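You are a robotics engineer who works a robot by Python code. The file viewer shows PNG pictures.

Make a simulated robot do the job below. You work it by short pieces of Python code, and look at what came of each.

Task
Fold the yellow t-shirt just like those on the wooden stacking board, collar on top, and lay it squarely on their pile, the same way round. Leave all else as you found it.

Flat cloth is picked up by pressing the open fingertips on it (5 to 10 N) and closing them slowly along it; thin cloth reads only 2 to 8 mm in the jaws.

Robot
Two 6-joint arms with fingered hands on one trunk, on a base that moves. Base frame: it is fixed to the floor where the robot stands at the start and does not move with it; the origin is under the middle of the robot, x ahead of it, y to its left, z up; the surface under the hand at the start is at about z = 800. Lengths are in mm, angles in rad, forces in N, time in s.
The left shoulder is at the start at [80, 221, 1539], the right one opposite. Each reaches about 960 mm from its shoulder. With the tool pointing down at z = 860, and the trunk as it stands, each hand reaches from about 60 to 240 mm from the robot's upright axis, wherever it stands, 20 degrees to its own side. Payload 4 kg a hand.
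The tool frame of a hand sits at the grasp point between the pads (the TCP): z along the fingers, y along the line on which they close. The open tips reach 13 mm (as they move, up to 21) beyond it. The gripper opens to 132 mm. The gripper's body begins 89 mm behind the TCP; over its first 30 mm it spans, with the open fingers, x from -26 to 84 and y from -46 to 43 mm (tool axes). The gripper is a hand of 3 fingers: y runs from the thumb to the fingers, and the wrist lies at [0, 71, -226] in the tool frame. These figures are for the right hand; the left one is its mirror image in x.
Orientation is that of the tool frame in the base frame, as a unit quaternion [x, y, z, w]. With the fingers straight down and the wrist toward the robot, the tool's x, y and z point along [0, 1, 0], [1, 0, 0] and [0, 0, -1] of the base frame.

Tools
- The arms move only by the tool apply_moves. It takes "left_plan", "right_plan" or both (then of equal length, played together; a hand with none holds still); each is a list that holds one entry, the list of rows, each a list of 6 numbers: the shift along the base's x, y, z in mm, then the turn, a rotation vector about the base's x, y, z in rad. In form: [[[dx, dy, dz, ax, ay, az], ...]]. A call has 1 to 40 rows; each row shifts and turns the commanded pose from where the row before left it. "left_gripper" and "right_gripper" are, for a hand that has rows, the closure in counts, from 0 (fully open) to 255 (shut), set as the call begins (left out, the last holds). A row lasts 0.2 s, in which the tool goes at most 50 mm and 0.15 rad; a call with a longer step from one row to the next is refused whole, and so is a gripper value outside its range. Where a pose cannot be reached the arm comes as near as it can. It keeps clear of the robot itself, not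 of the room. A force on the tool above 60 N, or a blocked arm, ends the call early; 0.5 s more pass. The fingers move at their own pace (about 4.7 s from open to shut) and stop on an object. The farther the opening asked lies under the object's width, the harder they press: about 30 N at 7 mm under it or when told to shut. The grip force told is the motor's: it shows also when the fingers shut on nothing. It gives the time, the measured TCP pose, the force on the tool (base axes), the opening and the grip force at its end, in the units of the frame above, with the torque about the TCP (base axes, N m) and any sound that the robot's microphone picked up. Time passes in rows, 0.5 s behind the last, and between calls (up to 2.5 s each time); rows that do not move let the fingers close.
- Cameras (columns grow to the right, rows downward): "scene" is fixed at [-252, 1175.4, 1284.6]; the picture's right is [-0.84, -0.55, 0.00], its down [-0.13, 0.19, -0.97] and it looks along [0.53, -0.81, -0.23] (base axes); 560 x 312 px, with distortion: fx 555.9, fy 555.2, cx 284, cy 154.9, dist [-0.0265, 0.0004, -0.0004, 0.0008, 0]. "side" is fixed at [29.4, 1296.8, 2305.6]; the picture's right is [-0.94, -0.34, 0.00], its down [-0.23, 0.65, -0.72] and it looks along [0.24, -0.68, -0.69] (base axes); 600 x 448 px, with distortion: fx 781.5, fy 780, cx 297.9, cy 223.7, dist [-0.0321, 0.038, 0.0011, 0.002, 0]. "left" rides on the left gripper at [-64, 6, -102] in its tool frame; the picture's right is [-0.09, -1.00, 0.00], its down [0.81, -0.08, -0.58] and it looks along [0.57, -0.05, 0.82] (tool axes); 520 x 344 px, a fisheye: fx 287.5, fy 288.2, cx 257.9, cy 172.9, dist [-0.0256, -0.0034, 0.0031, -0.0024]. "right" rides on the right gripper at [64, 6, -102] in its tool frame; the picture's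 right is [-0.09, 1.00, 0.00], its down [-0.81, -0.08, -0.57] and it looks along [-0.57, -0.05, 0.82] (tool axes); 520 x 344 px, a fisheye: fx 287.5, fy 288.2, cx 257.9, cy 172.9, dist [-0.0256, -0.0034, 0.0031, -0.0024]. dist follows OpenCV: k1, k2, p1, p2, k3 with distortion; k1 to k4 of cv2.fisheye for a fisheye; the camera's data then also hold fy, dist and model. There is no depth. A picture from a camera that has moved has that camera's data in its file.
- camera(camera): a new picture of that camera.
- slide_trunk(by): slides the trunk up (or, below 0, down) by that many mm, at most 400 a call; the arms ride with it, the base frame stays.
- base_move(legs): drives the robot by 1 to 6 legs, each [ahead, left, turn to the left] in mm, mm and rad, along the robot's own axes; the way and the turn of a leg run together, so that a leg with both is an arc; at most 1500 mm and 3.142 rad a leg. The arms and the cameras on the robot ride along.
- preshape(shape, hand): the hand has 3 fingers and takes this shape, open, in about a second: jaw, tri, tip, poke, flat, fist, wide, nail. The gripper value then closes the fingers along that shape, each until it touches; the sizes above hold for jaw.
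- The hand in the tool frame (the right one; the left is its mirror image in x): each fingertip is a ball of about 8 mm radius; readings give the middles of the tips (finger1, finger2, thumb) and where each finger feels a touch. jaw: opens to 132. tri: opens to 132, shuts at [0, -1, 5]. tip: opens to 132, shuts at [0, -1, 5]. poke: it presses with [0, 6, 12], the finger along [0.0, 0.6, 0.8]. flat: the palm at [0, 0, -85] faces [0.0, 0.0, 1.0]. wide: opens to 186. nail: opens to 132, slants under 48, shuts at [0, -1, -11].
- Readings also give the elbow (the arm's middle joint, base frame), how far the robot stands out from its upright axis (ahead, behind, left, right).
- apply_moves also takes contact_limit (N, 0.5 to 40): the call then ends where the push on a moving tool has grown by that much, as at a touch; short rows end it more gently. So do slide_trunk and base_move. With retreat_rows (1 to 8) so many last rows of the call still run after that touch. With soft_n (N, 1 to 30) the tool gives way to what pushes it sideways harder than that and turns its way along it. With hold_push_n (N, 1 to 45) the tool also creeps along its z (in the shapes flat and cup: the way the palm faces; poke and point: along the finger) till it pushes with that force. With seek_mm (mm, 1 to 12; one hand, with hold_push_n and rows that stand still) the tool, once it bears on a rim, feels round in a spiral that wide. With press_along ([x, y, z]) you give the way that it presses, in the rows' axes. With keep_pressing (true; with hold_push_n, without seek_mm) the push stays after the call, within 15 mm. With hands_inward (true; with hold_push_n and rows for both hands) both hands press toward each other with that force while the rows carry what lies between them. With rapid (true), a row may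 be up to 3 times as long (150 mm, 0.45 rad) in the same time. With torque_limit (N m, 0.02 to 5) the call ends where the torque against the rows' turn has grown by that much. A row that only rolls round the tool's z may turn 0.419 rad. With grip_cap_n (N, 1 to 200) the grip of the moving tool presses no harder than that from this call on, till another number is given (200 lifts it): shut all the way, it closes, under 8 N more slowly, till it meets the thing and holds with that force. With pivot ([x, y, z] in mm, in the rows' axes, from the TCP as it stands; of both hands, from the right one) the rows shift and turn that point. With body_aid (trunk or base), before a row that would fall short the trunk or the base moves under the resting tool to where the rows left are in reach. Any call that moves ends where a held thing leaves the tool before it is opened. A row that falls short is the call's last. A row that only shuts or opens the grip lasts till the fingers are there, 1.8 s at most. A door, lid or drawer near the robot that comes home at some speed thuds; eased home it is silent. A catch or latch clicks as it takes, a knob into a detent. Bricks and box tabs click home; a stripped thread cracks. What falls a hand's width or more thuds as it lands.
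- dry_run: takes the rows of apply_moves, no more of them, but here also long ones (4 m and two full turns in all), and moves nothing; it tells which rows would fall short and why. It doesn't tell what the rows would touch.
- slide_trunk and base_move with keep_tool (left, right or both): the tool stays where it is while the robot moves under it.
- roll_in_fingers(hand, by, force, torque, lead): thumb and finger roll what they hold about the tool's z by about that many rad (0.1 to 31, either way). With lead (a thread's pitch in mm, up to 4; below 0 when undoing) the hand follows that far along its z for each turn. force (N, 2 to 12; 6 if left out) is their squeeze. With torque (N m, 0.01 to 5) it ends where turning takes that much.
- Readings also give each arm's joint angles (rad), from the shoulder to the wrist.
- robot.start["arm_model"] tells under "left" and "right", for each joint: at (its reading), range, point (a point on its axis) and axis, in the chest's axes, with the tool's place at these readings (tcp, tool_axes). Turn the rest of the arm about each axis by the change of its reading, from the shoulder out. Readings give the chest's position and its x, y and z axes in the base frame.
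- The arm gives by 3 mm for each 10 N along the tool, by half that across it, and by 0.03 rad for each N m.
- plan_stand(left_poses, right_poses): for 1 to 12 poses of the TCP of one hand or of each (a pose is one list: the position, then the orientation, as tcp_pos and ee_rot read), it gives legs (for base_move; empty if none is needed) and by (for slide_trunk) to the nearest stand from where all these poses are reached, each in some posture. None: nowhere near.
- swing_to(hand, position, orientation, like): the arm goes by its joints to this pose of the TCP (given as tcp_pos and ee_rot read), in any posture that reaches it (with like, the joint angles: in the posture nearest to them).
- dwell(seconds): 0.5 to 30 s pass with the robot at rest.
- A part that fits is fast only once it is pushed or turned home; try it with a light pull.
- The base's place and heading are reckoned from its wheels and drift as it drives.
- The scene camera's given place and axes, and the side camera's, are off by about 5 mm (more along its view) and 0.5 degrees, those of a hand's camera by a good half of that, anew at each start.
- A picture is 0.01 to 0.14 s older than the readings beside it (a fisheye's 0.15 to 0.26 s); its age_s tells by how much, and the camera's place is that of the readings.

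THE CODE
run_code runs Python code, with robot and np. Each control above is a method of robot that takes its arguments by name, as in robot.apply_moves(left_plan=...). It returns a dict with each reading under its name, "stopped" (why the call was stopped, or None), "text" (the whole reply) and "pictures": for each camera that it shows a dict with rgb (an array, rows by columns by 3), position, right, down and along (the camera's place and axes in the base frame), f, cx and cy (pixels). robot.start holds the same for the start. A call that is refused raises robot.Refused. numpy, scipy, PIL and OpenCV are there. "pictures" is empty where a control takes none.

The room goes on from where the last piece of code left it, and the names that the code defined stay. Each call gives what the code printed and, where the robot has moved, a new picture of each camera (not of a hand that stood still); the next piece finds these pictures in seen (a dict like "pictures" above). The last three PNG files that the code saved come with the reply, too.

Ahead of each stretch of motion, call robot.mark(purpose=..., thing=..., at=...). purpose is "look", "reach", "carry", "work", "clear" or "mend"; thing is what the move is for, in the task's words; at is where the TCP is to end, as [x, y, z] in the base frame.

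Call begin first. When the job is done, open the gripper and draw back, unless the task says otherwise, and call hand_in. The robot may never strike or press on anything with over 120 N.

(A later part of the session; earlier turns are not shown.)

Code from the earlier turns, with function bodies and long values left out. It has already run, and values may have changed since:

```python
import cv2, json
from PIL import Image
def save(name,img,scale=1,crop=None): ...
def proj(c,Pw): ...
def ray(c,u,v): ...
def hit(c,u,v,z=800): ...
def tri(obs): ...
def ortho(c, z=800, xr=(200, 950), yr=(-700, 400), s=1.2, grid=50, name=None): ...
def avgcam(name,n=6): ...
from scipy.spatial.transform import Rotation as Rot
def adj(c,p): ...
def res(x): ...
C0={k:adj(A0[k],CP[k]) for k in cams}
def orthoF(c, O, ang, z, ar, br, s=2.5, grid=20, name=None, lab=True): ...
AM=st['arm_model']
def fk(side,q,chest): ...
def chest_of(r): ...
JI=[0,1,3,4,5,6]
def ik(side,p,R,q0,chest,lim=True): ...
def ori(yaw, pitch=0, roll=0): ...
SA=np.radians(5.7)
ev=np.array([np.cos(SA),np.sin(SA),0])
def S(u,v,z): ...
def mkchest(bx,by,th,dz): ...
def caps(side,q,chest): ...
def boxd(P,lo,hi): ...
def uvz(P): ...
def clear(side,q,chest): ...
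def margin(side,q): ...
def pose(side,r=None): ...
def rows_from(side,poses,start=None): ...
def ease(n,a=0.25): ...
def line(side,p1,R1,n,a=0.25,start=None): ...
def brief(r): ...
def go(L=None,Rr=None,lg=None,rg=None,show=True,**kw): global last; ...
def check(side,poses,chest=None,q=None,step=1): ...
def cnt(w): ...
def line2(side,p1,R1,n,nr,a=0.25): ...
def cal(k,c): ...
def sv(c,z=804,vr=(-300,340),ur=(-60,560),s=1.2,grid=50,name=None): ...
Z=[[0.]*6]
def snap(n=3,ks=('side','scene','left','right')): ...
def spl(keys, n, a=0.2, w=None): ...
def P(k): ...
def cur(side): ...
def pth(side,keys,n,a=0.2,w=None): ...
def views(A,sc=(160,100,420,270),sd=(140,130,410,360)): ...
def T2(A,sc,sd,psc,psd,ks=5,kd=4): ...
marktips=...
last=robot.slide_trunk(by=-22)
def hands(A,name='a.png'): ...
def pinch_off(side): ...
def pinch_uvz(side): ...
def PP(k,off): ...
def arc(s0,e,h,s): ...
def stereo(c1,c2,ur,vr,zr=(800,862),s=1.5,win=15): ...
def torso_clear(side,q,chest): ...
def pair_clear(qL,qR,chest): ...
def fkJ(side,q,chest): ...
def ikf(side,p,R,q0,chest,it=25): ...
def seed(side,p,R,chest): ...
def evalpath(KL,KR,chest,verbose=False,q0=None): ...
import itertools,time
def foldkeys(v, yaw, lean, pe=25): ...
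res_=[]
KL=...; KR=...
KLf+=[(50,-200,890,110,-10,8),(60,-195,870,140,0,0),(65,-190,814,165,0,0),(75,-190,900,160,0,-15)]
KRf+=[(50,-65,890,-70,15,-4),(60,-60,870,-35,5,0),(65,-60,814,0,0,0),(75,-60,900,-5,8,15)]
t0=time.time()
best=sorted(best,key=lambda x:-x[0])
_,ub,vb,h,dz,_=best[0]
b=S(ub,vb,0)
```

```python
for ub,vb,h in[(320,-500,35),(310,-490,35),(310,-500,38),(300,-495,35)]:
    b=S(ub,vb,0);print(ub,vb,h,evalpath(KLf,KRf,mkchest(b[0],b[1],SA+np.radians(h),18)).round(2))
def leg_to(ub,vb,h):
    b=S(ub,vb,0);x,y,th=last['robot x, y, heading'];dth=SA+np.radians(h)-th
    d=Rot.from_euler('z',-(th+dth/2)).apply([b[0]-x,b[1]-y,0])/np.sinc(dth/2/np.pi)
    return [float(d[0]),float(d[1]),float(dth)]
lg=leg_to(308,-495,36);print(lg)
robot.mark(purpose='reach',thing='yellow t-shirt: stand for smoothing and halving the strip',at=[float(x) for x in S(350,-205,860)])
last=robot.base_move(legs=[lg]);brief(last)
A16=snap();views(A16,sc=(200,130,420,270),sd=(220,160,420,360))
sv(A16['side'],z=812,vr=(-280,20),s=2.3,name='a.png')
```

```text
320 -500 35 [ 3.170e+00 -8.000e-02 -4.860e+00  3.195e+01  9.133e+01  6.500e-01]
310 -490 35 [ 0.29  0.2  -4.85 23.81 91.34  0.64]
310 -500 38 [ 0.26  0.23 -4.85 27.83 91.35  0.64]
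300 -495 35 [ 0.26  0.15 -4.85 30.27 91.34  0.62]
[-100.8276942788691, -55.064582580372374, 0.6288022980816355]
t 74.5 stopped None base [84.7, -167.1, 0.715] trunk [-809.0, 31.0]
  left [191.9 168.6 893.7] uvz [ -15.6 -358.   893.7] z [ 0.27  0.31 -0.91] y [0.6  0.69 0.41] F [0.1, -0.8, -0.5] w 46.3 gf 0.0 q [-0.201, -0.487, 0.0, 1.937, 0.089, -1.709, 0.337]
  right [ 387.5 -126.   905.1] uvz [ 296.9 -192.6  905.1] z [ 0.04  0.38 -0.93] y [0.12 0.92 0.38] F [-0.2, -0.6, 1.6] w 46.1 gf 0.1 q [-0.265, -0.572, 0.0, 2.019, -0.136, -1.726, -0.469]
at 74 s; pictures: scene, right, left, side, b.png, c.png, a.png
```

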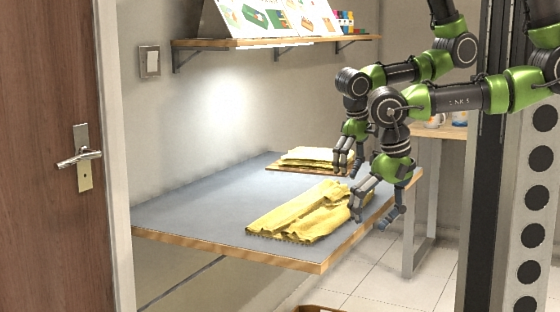

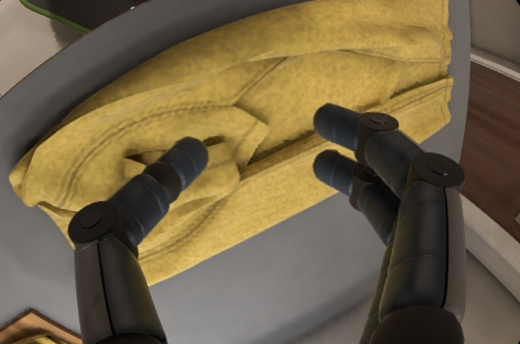

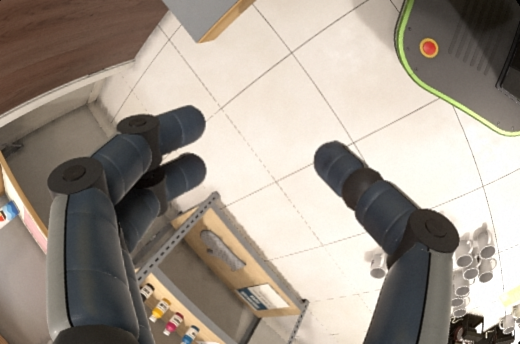

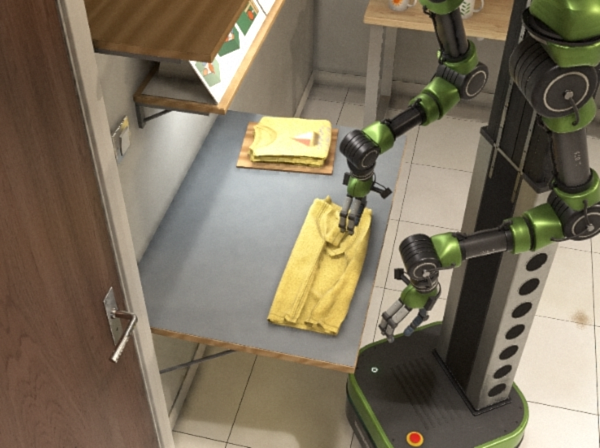

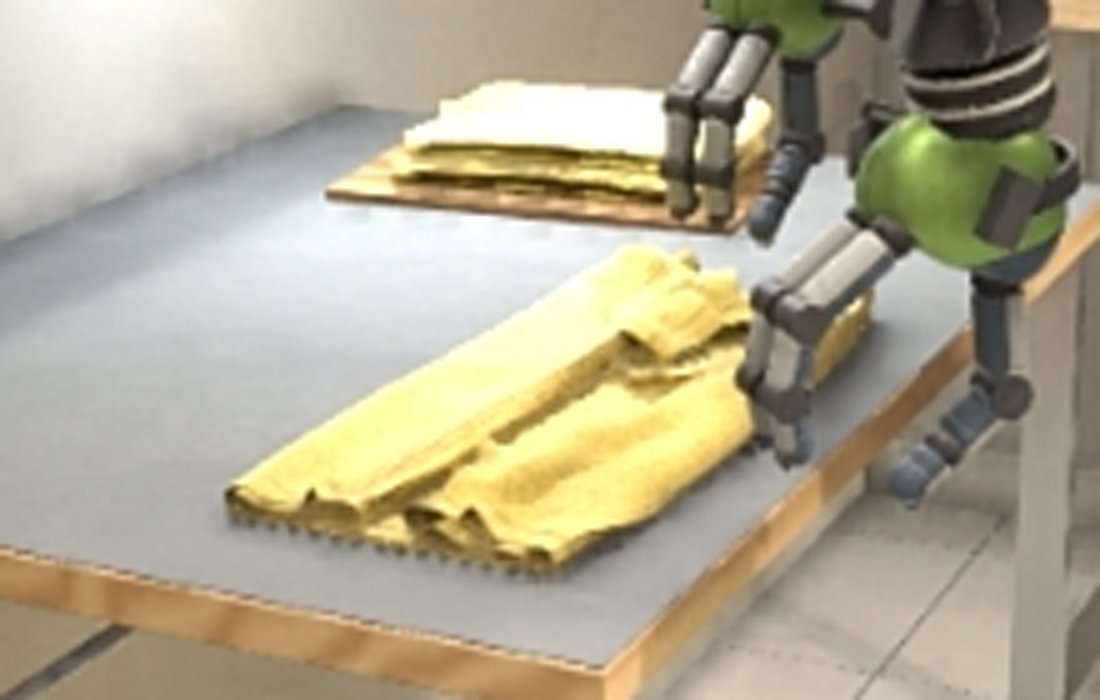

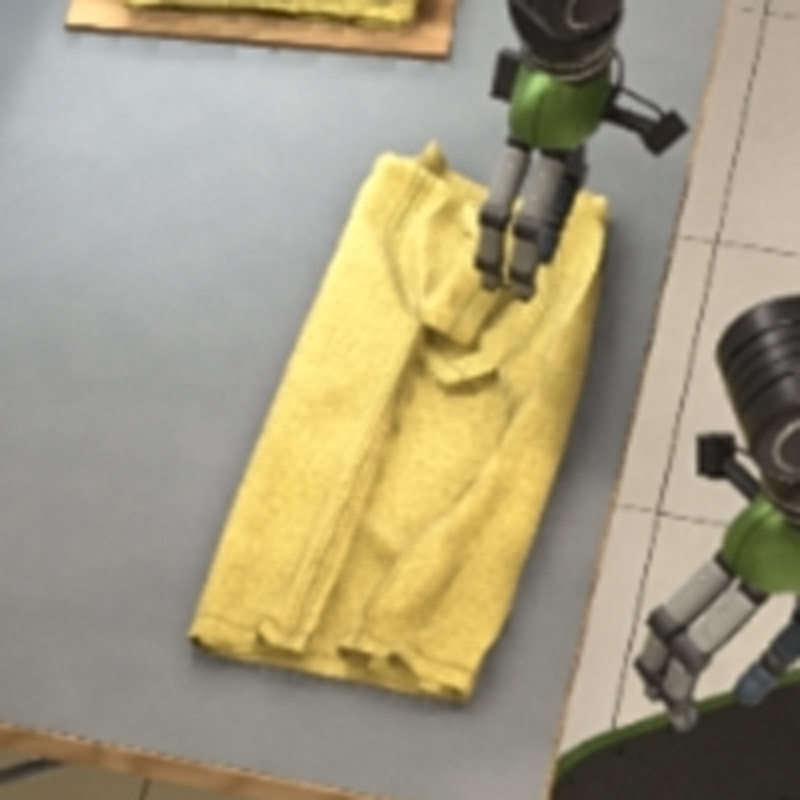

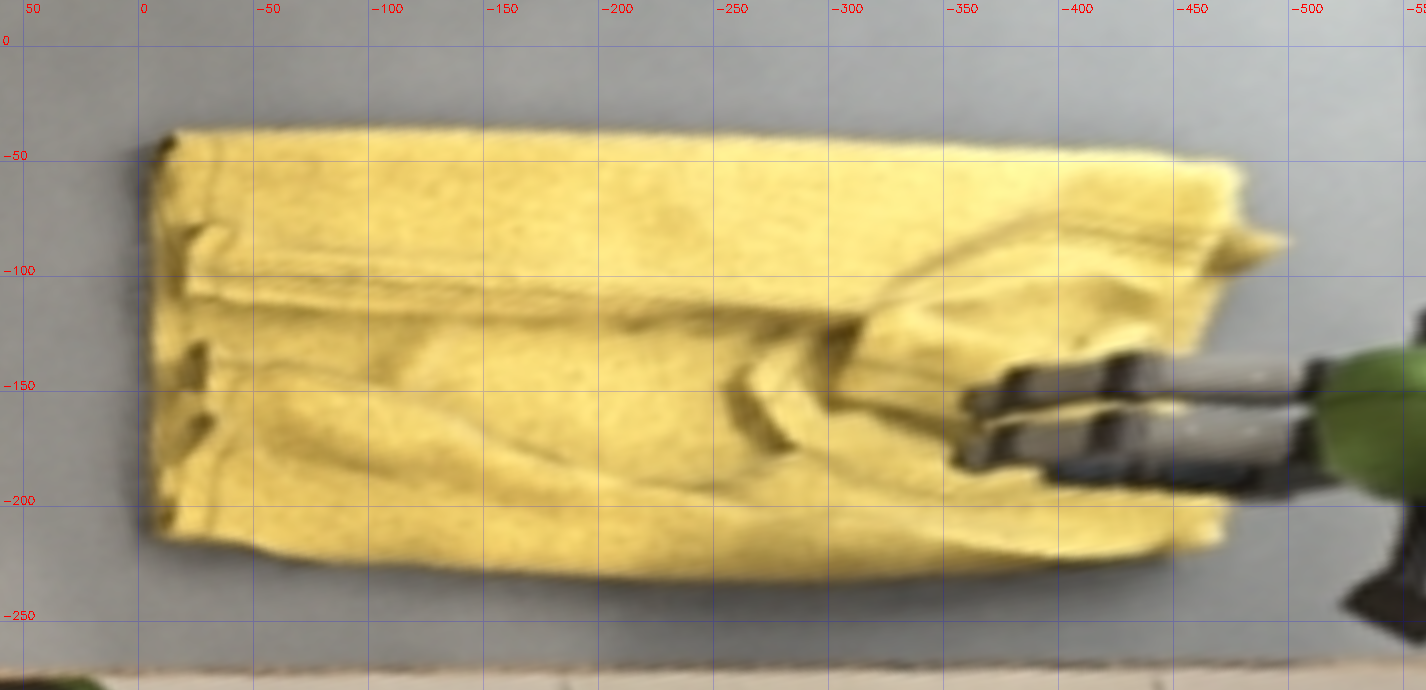

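```python
def overlay(A,k,crop,sc):
    im=cv2.resize(A[k]['rgb'][crop[1]:crop[3],crop[0]:crop[2]],None,fx=sc,fy=sc,interpolation=cv2.INTER_CUBIC)
    for side in('left','right'):
        p,R=pose(side)
        for t in last[side+'_fingertips']:
            w=p+R@np.array(t);q=proj(A[k],w);r=8*A[k]['f']/np.linalg.norm(w-A[k]['position'])*sc
            cv2.circle(im,(int((q[0]-crop[0]+.5)*sc),int((q[1]-crop[1]+.5)*sc)),int(r),(255,0,0),1)
    return im
Image.fromarray(np.hstack([overlay(A16,'side',(320,200,440,350),6),overlay(A16,'scene',(320,120,420,270),6)])).save('a.png')
a=sv(A16['right'],z=812,vr=(-280,20),s=2.3,name='b.png')
for nm,uv in[('table corner top',(196,42))]: print(uvz(hit(A16['left'],*uv,z=800)),uvz(hit(C0['side'],354.1,367.6,z=800)))
```

```text
[ -65.74785796 -267.93855231  800.        ] [ -67.872706   -272.40177903  800.        ]
at 74 s; pictures: a.png, b.png
```

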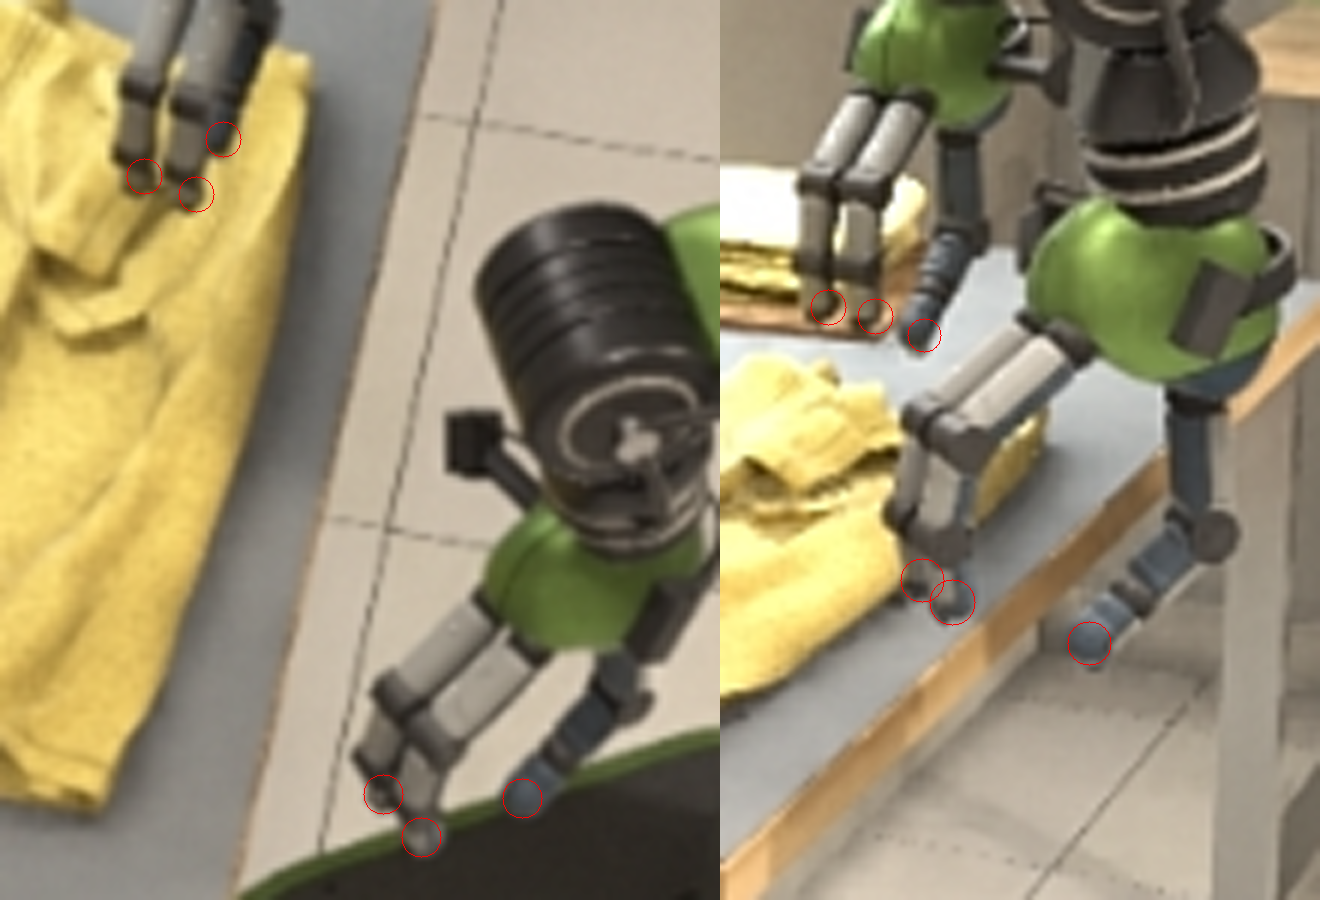

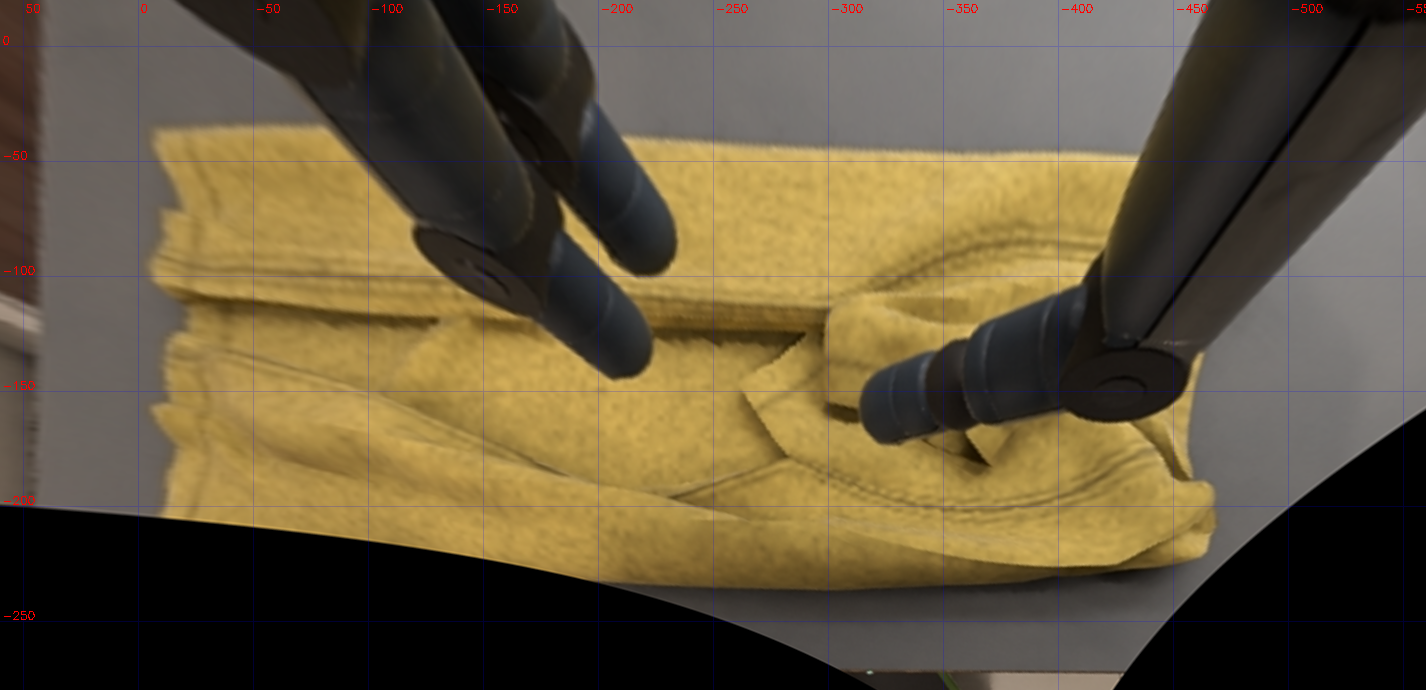

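```python
print(cur('left').round(),cur('right').round())
robot.mark(purpose='work',thing='yellow t-shirt: pat the puffy side fold flat',at=[float(x) for x in S(330,-212,820)])
w=[2,1,0.8]
PL=pth('left',[(105,-250,880,72,8,0),(145,-210,855,80,1,0),(148,-207,825,80,0,0)],14,w=w)
PR=pth('right',[(322,-206,880,85,8,0),(330,-211,855,88,1,0),(330,-212,825,88,0,0)],14,w=w)
def both(PL,PR,verbose=False):
    o=evalpath(PL,PR,chest_of(last),verbose,q0=(np.array(last['left_joint angles']),np.array(last['right_joint angles'])))
    print('err,margin,pair,torso,room,sing',o.round(2))
    rl,rr=rows_from('left',PL),rows_from('right',PR)
    print('max step',max(np.linalg.norm(x[:3]) for x in rl+rr).round(1),max(np.linalg.norm(x[3:]) for x in rl+rr).round(3))
    d=robot.dry_run(left_plan=[rl],right_plan=[rr])['text'];print(d.split('left fingertips')[0][:500])
    return d.startswith('every')
if both(PL,PR):
    r=go(PL,PR)
    sl=[[float(x) for x in np.r_[-2*ev,0,0,0]]]
    r=go(Z+sl*4,Z+sl*4,hold_push_n=4)
    A17=snap();views(A17,sc=(200,130,420,270),sd=(220,160,420,360));hands(A17)
```

```text
[ -16. -358.  894.   43.   24.    0.] [ 297. -193.  905.   77.   22.    0.]
err,margin,pair,torso,room,sing [2.9000e-01 6.0000e-02 3.5010e+01 7.1490e+01 2.6027e+02 1.4700e+00]
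max step 29.0 0.105
every row is in reach

t 78.0 stopped None base [84.6, -167.3, 0.715] trunk [-809.0, 31.0]
  left [358.8  19.8 825.8] uvz [ 149.  -206.7  825.8] z [-0.  0. -1.] y [0.07 1.   0.  ] F [-0.2, 0.6, -0.1] w 46.3 gf 0.1 q [-0.607, 0.012, 0.0, 1.281, 0.686, -1.471, 1.257]
  right [ 371.9 -161.6  824.9] uvz [ 330.8 -211.7  824.9] z [ 0.  0. -1.] y [-0.07  1.    0.  ] F [-0.1, 0.4, 1.2] w 46.1 gf 0.1 q [-0.496, -0.393, 0.0, 1.639, -0.284, -1.885, -0.422]
  | left joints allow a turn about the tool's z of: [1.92, -1.396]
  | right joints allow a turn about the tool's z of: [3.491, -2.269]
t 79.6 stopped None base [84.6, -167.3, 0.715] trunk [-809.0, 31.0]
  left [350.   19.3 820. ] uvz [ 148.6 -215.5  820. ] z [-0.  0. -1.] y [0.07 1.   0.  ] F [0.9, 0.1, 1.0] w 46.3 gf 0.1 q [-0.607, -0.005, 0.0, 1.283, 0.688, -1.459, 1.244]
  right [ 364.5 -162.1  822. ] uvz [ 330.6 -219.1  822. ] z [ 0.  0. -1.] y [-0.07  1.    0.  ] F [0.1, 0.3, 1.1] w 46.1 gf 0.0 q [-0.531, -0.396, 0.0, 1.632, -0.262, -1.883, -0.386]
  | left joints allow a turn about the tool's z of: [1.92, -1.396]
  | right joints allow a turn about the tool's z of: [3.491, -2.269]
at 80 s; pictures: scene, right, left, side, b.png, c.png, a.png
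```

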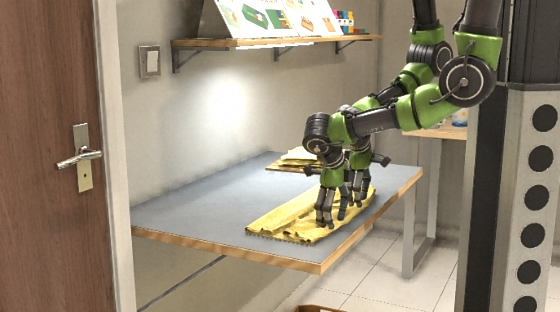

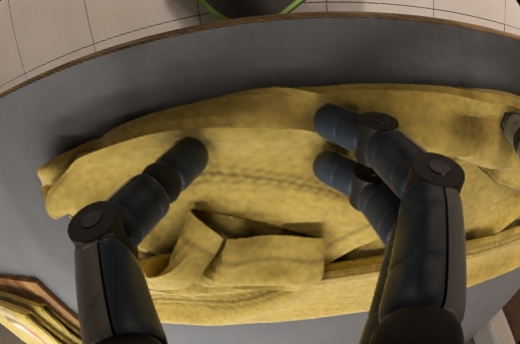

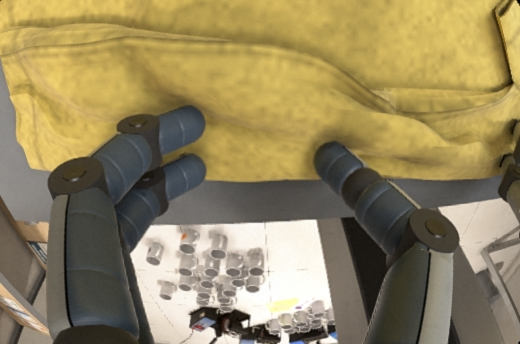

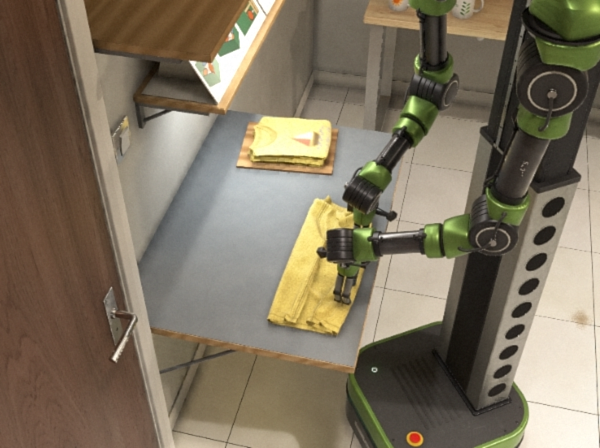

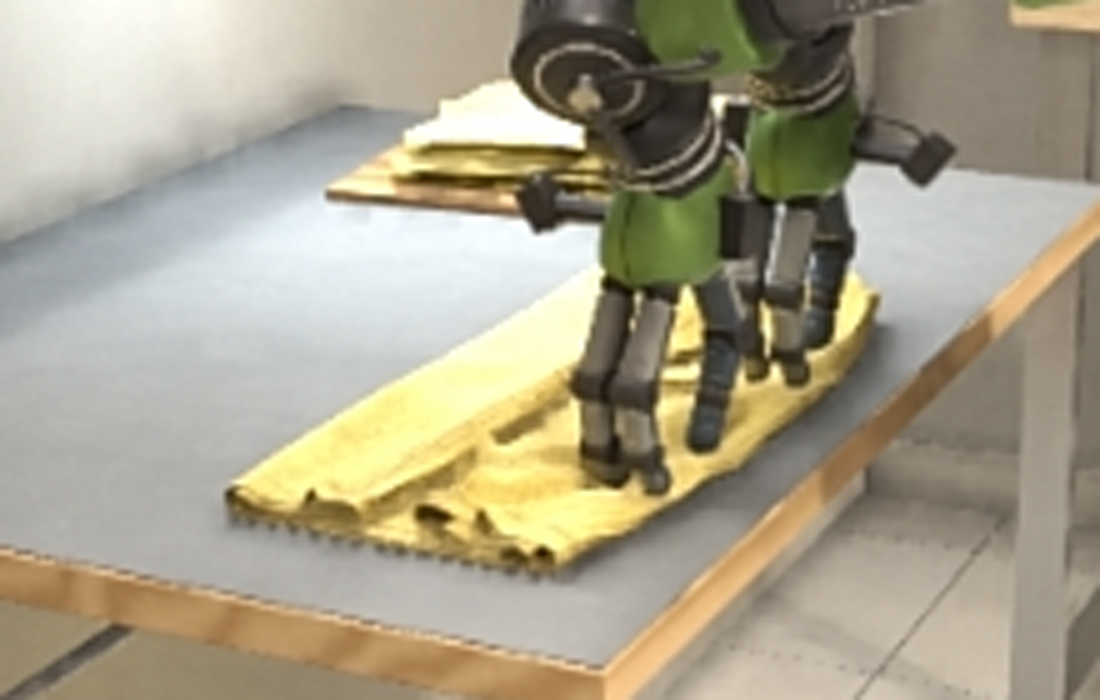

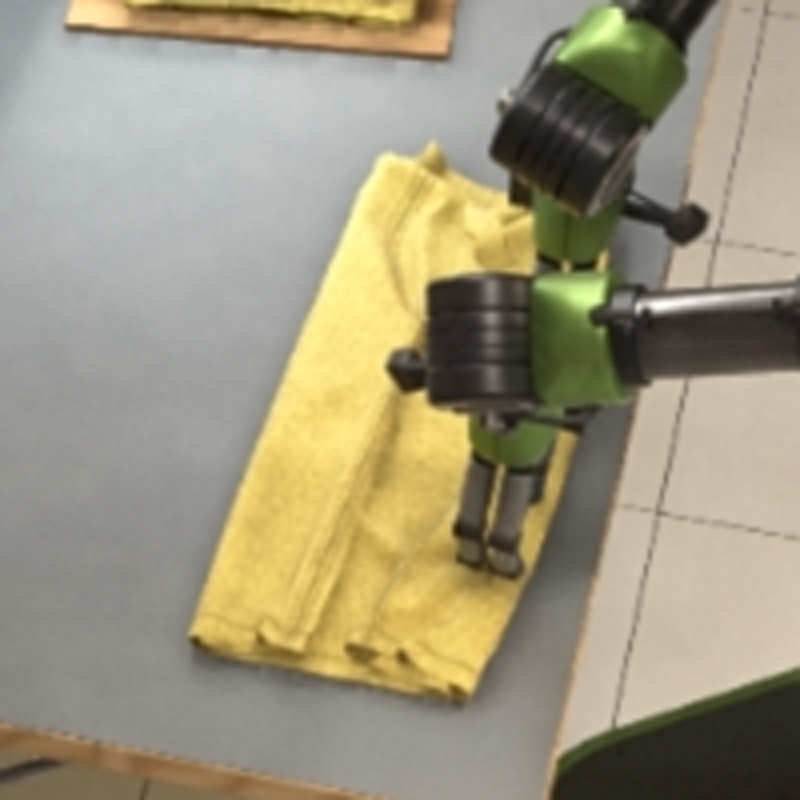

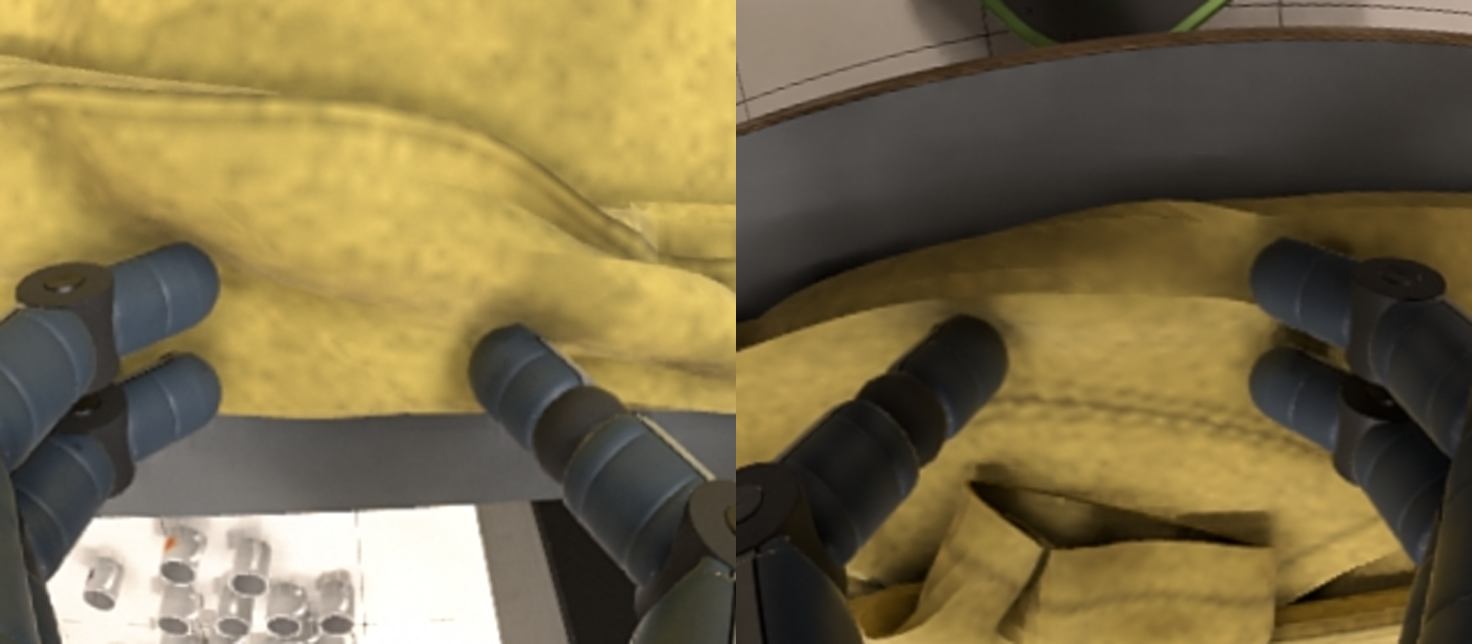

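```python
robot.mark(purpose='reach',thing='yellow t-shirt: both shoulder corners',at=[float(x) for x in S(445,-66,815)])
w=[0.8,1.5,1.5,1.3,0.9]
PR=pth('right',[(335,-212,862,76,6,0),(390,-160,885,32,18,0),(435,-100,885,-16,16,0),(447,-70,875,-58,8,2),(446,-66,858,-82,0,3)],28,w=w,a=0.1)
PL=pth('left',[(152,-214,858,80,2,0),(200,-214,872,82,3,0),(290,-212,875,86,2,-3),(390,-208,872,89,1,-6),(442,-205,858,90,0,-7)],28,w=w,a=0.1)
if both(PL,PR):
    r=go(PL,PR,cnt(50),cnt(50))
    A18=snap()
    vr=(-270,0);ur=(330,540)
    ims=[marktips(marktips(sv(A18[k],z=818,vr=vr,ur=ur,s=3.2,grid=20),'left',vr,ur,3.2),'right',vr,ur,3.2) for k in('left','right')]
    Image.fromarray(np.hstack(ims)).save('a.png')
    views(A18,sc=(200,100,420,270),sd=(220,130,420,360))
```

```text
err,margin,pair,torso,room,sing [ 2.9000e-01  9.0000e-02 -3.4600e+00 -2.6290e+01  1.4562e+02  8.6000e-01]
max step 19.4 0.141
left hand would fall short: row 23, 24, 25, 26 (row 23: the arm would meet the other arm; short by 10.0 mm and 0.0 rad; the last pose is in reach with the trunk moved by -250.0 mm; with body_aid the robot looks for a place from which the rows are in reach)
right hand would fall short: row 12, 13, 14, 15, 16, 17, 18, 19, 20, 21, 22, 23 (row 12: the arm would meet the robot's body; short by 9.0 mm and 0.087 rad; another posture of the arm reaches the last pose; with body_aid the robot looks for a
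at 80 s; pictures: scene, side
```

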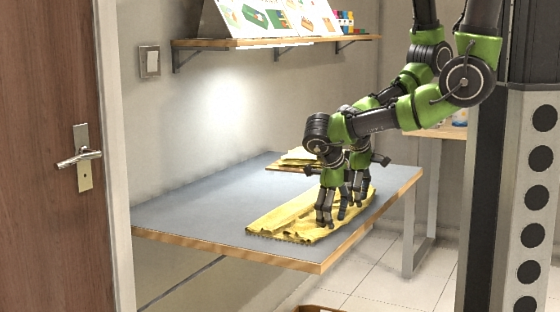

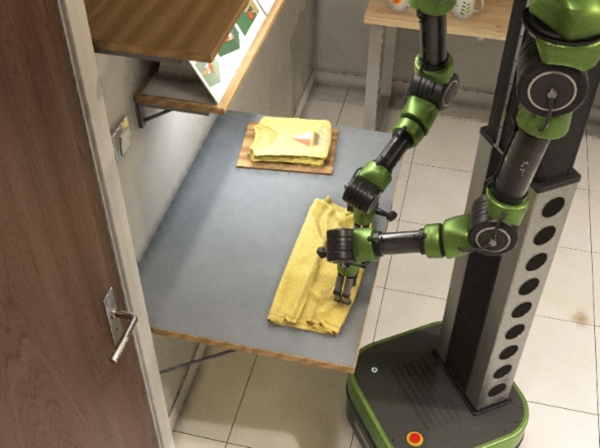

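```python
w=[0.9,1.5,1.5,1.3,0.9]
PR=pth('right',[(333,-200,862,76,4,0),(370,-100,878,34,11,0),(400,-50,876,-14,8,0),(432,-52,868,-58,2,1),(446,-66,858,-82,0,3)],28,w=w,a=0.1)
PL=pth('left',[(152,-214,858,80,2,0),(190,-218,872,82,3,0),(265,-222,875,86,2,-3),(365,-218,872,89,1,-7),(442,-205,858,90,0,-9)],28,w=w,a=0.1)
both(PL,PR,True)
```

```text
[5.0000e-02 1.2000e-01 3.6210e+01 9.3890e+01 3.1326e+02 1.4700e+00] [-0.6   0.    0.    1.28  0.69 -1.47  1.25] [-0.51 -0.39  0.    1.64 -0.27 -1.89 -0.4 ]
[8.0000e-02 1.1000e-01 3.7580e+01 9.2840e+01 3.0714e+02 1.4800e+00] [-0.61 -0.01  0.    1.31  0.68 -1.48  1.26] [-0.5  -0.4   0.    1.67 -0.26 -1.9  -0.4 ]
[2.3000e-01 9.0000e-02 4.0200e+01 9.0380e+01 2.9574e+02 1.5000e+00] [-0.62 -0.02  0.    1.36  0.67 -1.5   1.29] [-0.46 -0.42  0.    1.72 -0.25 -1.92 -0.4 ]
[1.7000e-01 7.0000e-02 4.3670e+01 8.6210e+01 2.8221e+02 1.5200e+00] [-0.62 -0.03  0.    1.4   0.66 -1.52  1.32] [-0.41 -0.43  0.    1.76 -0.24 -1.94 -0.4 ]
[7.0000e-02 6.0000e-02 4.8620e+01 8.1370e+01 2.6943e+02 1.5300e+00] [-0.63 -0.03  0.    1.43  0.66 -1.53  1.34] [-0.35 -0.44  0.    1.79 -0.23 -1.94 -0.39]
[3.0000e-02 6.0000e-02 5.6240e+01 7.4500e+01 2.5535e+02 1.5400e+00] [-0.64 -0.04  0.    1.45  0.65 -1.54  1.36] [-0.27 -0.44  0.    1.81 -0.22 -1.94 -0.38]
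[6.0000e-02 7.0000e-02 6.8080e+01 6.3720e+01 2.3698e+02 1.5300e+00] [-0.66 -0.04  0.    1.46  0.65 -1.53  1.38] [-0.17 -0.43  0.    1.82 -0.21 -1.94 -0.38]
[9.000e-02 8.000e-02 7.614e+01 4.996e+01 2.169e+02 1.520e+00] [-0.67 -0.05  0.    1.48  0.65 -1.52  1.4 ] [-0.05 -0.42  0.    1.83 -0.2  -1.93 -0.38]
[1.1000e-01 8.0000e-02 7.2520e+01 3.8430e+01 1.9728e+02 1.5100e+00] [-0.7  -0.05  0.    1.49  0.65 -1.51  1.43] [ 0.06 -0.4   0.    1.83 -0.18 -1.93 -0.36]
[1.3000e-01 8.0000e-02 7.1310e+01 3.1920e+01 1.7979e+02 1.5000e+00] [-0.72 -0.05  0.    1.49  0.65 -1.5   1.46] [ 0.15 -0.38  0.    1.82 -0.16 -1.93 -0.32]
[1.3000e-01 7.0000e-02 7.1660e+01 3.0620e+01 1.6561e+02 1.4800e+00] [-0.74 -0.06  0.    1.5   0.65 -1.48  1.48] [ 0.22 -0.36  0.    1.8  -0.12 -1.94 -0.25]
[1.400e-01 5.000e-02 7.010e+01 3.296e+01 1.544e+02 1.460e+00] [-0.77 -0.06  0.    1.5   0.65 -1.46  1.51] [ 0.27 -0.33  0.    1.78 -0.08 -1.96 -0.17]
[1.9000e-01 4.0000e-02 6.5440e+01 3.8250e+01 1.4314e+02 1.4400e+00] [-0.8  -0.06  0.    1.51  0.66 -1.44  1.54] [ 0.32 -0.3   0.    1.76 -0.04 -1.97 -0.08]
[2.5000e-01 2.0000e-02 6.4870e+01 4.5430e+01 1.3245e+02 1.4100e+00] [-0.83 -0.06  0.    1.51  0.66 -1.41  1.57] [ 0.36 -0.28  0.    1.74  0.01 -1.98  0.02]
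[3.0000e-01 1.0000e-02 6.8690e+01 5.3030e+01 1.2321e+02 1.3700e+00] [-0.86 -0.07  0.    1.52  0.66 -1.37  1.6 ] [ 0.4  -0.25  0.    1.72  0.06 -1.99  0.12]
[0.0000e+00 1.0000e-02 7.5410e+01 5.9480e+01 1.1625e+02 1.3300e+00] [-0.9  -0.07  0.    1.52  0.66 -1.33  1.63] [ 0.44 -0.23  0.    1.7   0.12 -2.    0.23]
[0.0000e+00 2.0000e-02 8.3190e+01 6.3310e+01 1.1226e+02 1.2900e+00] [-0.94 -0.07  0.    1.52  0.66 -1.29  1.67] [ 0.48 -0.22  0.    1.68  0.18 -1.99  0.34]
[0.0000e+00 3.0000e-02 8.4150e+01 6.3790e+01 1.1147e+02 1.2500e+00] [-0.98 -0.06  0.    1.51  0.65 -1.25  1.7 ] [ 0.51 -0.22  0.    1.68  0.24 -1.98  0.45]
[0.0000e+00 4.0000e-02 7.8300e+01 6.4030e+01 1.1176e+02 1.2000e+00] [-1.02 -0.05  0.    1.5   0.65 -1.2   1.74] [ 0.56 -0.21  0.    1.67  0.3  -1.96  0.56]
[0.0000e+00 6.0000e-02 7.2790e+01 6.4010e+01 1.1337e+02 1.1500e+00] [-1.07 -0.04  0.    1.48  0.64 -1.15  1.78] [ 0.62 -0.21  0.    1.66  0.36 -1.94  0.66]
[0.0000e+00 9.0000e-02 6.7300e+01 6.3130e+01 1.1676e+02 1.1000e+00] [-1.12 -0.02  0.    1.46  0.62 -1.1   1.82] [ 0.67 -0.21  0.    1.66  0.42 -1.92  0.75]
[  0.     0.13  61.38  60.98 121.95   1.05] [-1.17  0.    0.    1.43  0.61 -1.05  1.86] [ 0.72 -0.22  0.    1.65  0.47 -1.88  0.83]
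[  0.     0.17  48.47  57.37 128.57   1.01] [-1.22  0.03  0.    1.4   0.59 -1.01  1.9 ] [ 0.77 -0.23  0.    1.65  0.52 -1.84  0.9 ]
[  0.     0.21  33.39  51.46 137.49   0.96] [-1.26  0.06  0.    1.35  0.58 -0.96  1.93] [ 0.81 -0.25  0.    1.66  0.56 -1.79  0.96]
[  0.     0.27  17.3   43.51 148.96   0.91] [-1.3   0.1   0.    1.29  0.57 -0.91  1.95] [ 0.86 -0.27  0.    1.67  0.6  -1.74  1.01]
[  0.3    0.31   4.13  35.67 160.47   0.87] [-1.33  0.14  0.    1.23  0.57 -0.87  1.96] [ 0.89 -0.3   0.    1.68  0.62 -1.69  1.05]
[  0.27   0.35  -2.78  30.88 167.95   0.84] [-1.34  0.17  0.    1.18  0.57 -0.84  1.97] [ 0.91 -0.31  0.    1.68  0.64 -1.66  1.07]
[ 5.0000e-02  3.6000e-01 -4.6800e+00  2.9310e+01  1.7049e+02  8.3000e-01] [-1.35  0.18  0.    1.17  0.57 -0.83  1.97] [ 0.92 -0.32  0.    1.69  0.64 -1.65  1.07]
err,margin,pair,torso,room,sing [ 3.0000e-01  1.0000e-02 -4.6800e+00  2.9310e+01  1.1147e+02  8.3000e-01]
max step 21.3 0.15
every row is in reach
at 80 s; pictures: scene, side
```

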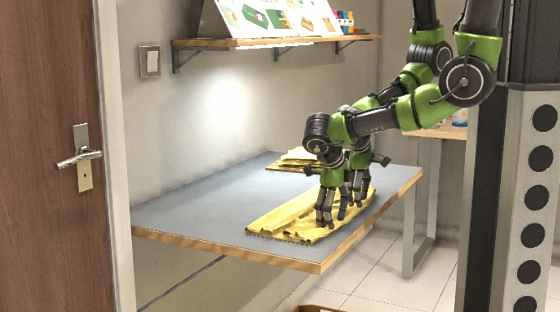

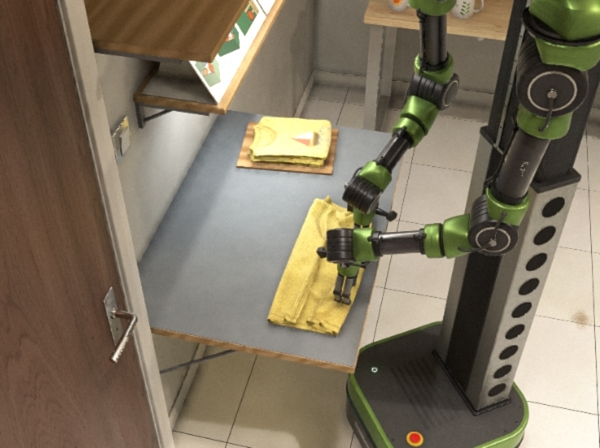

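```python
PR=pth('right',[(333,-200,864,76,4,0),(370,-100,879,34,12,0),(400,-50,876,-14,9,0),(432,-52,868,-58,2,-2),(446,-66,858,-82,0,-4)],29,w=w,a=0.1)
PL=pth('left',[(152,-214,858,80,2,0),(190,-218,872,82,3,0),(265,-222,875,86,2,-3),(365,-218,872,89,1,-7),(442,-205,858,90,0,-8)],29,w=w,a=0.1)
if both(PL,PR):
    r=go(PL,PR,cnt(50),cnt(50))
    A18=snap()
    vr=(-270,0);ur=(330,540)
    ims=[marktips(marktips(sv(A18[k],z=818,vr=vr,ur=ur,s=3.2,grid=20),'left',vr,ur,3.2),'right',vr,ur,3.2) for k in('left','right')]
    Image.fromarray(np.hstack(ims)).save('a.png')
    views(A18,sc=(200,100,420,270),sd=(220,130,420,360))
```

```text
err,margin,pair,torso,room,sing [ 3.0000e-01  3.0000e-02 -5.5800e+00  2.8120e+01  1.1297e+02  8.4000e-01]
max step 20.6 0.147
every row is in reach

t 86.8 stopped None base [84.6, -167.3, 0.715] trunk [-809.0, 31.0]
  left [ 389.5 -272.3  858.1] uvz [ 442.7 -205.2  858.1] z [ 0.14  0.02 -0.99] y [-0.09  1.    0.01] F [0.3, 0.6, 0.0] w 50.4 gf 0.0 q [-1.353, 0.183, 0.0, 1.164, 0.572, -0.848, 1.974]
  right [ 527.3 -262.1  858.4] uvz [446.2 -67.1 858.4] z [-0.07 -0.01 -1.  ] y [ 0.24 -0.97 -0.  ] F [0.0, 1.0, 0.4] w 49.7 gf 0.0 q [0.885, -0.264, 0.0, 1.648, 0.618, -1.728, 1.178]
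  | left joints allow a turn about the tool's z of: [0.698, -0.524]
  | right joints allow a turn about the tool's z of: [1.047, -0.524]
at 87 s; pictures: scene, right, left, side, a.png, b.png, c.png
```

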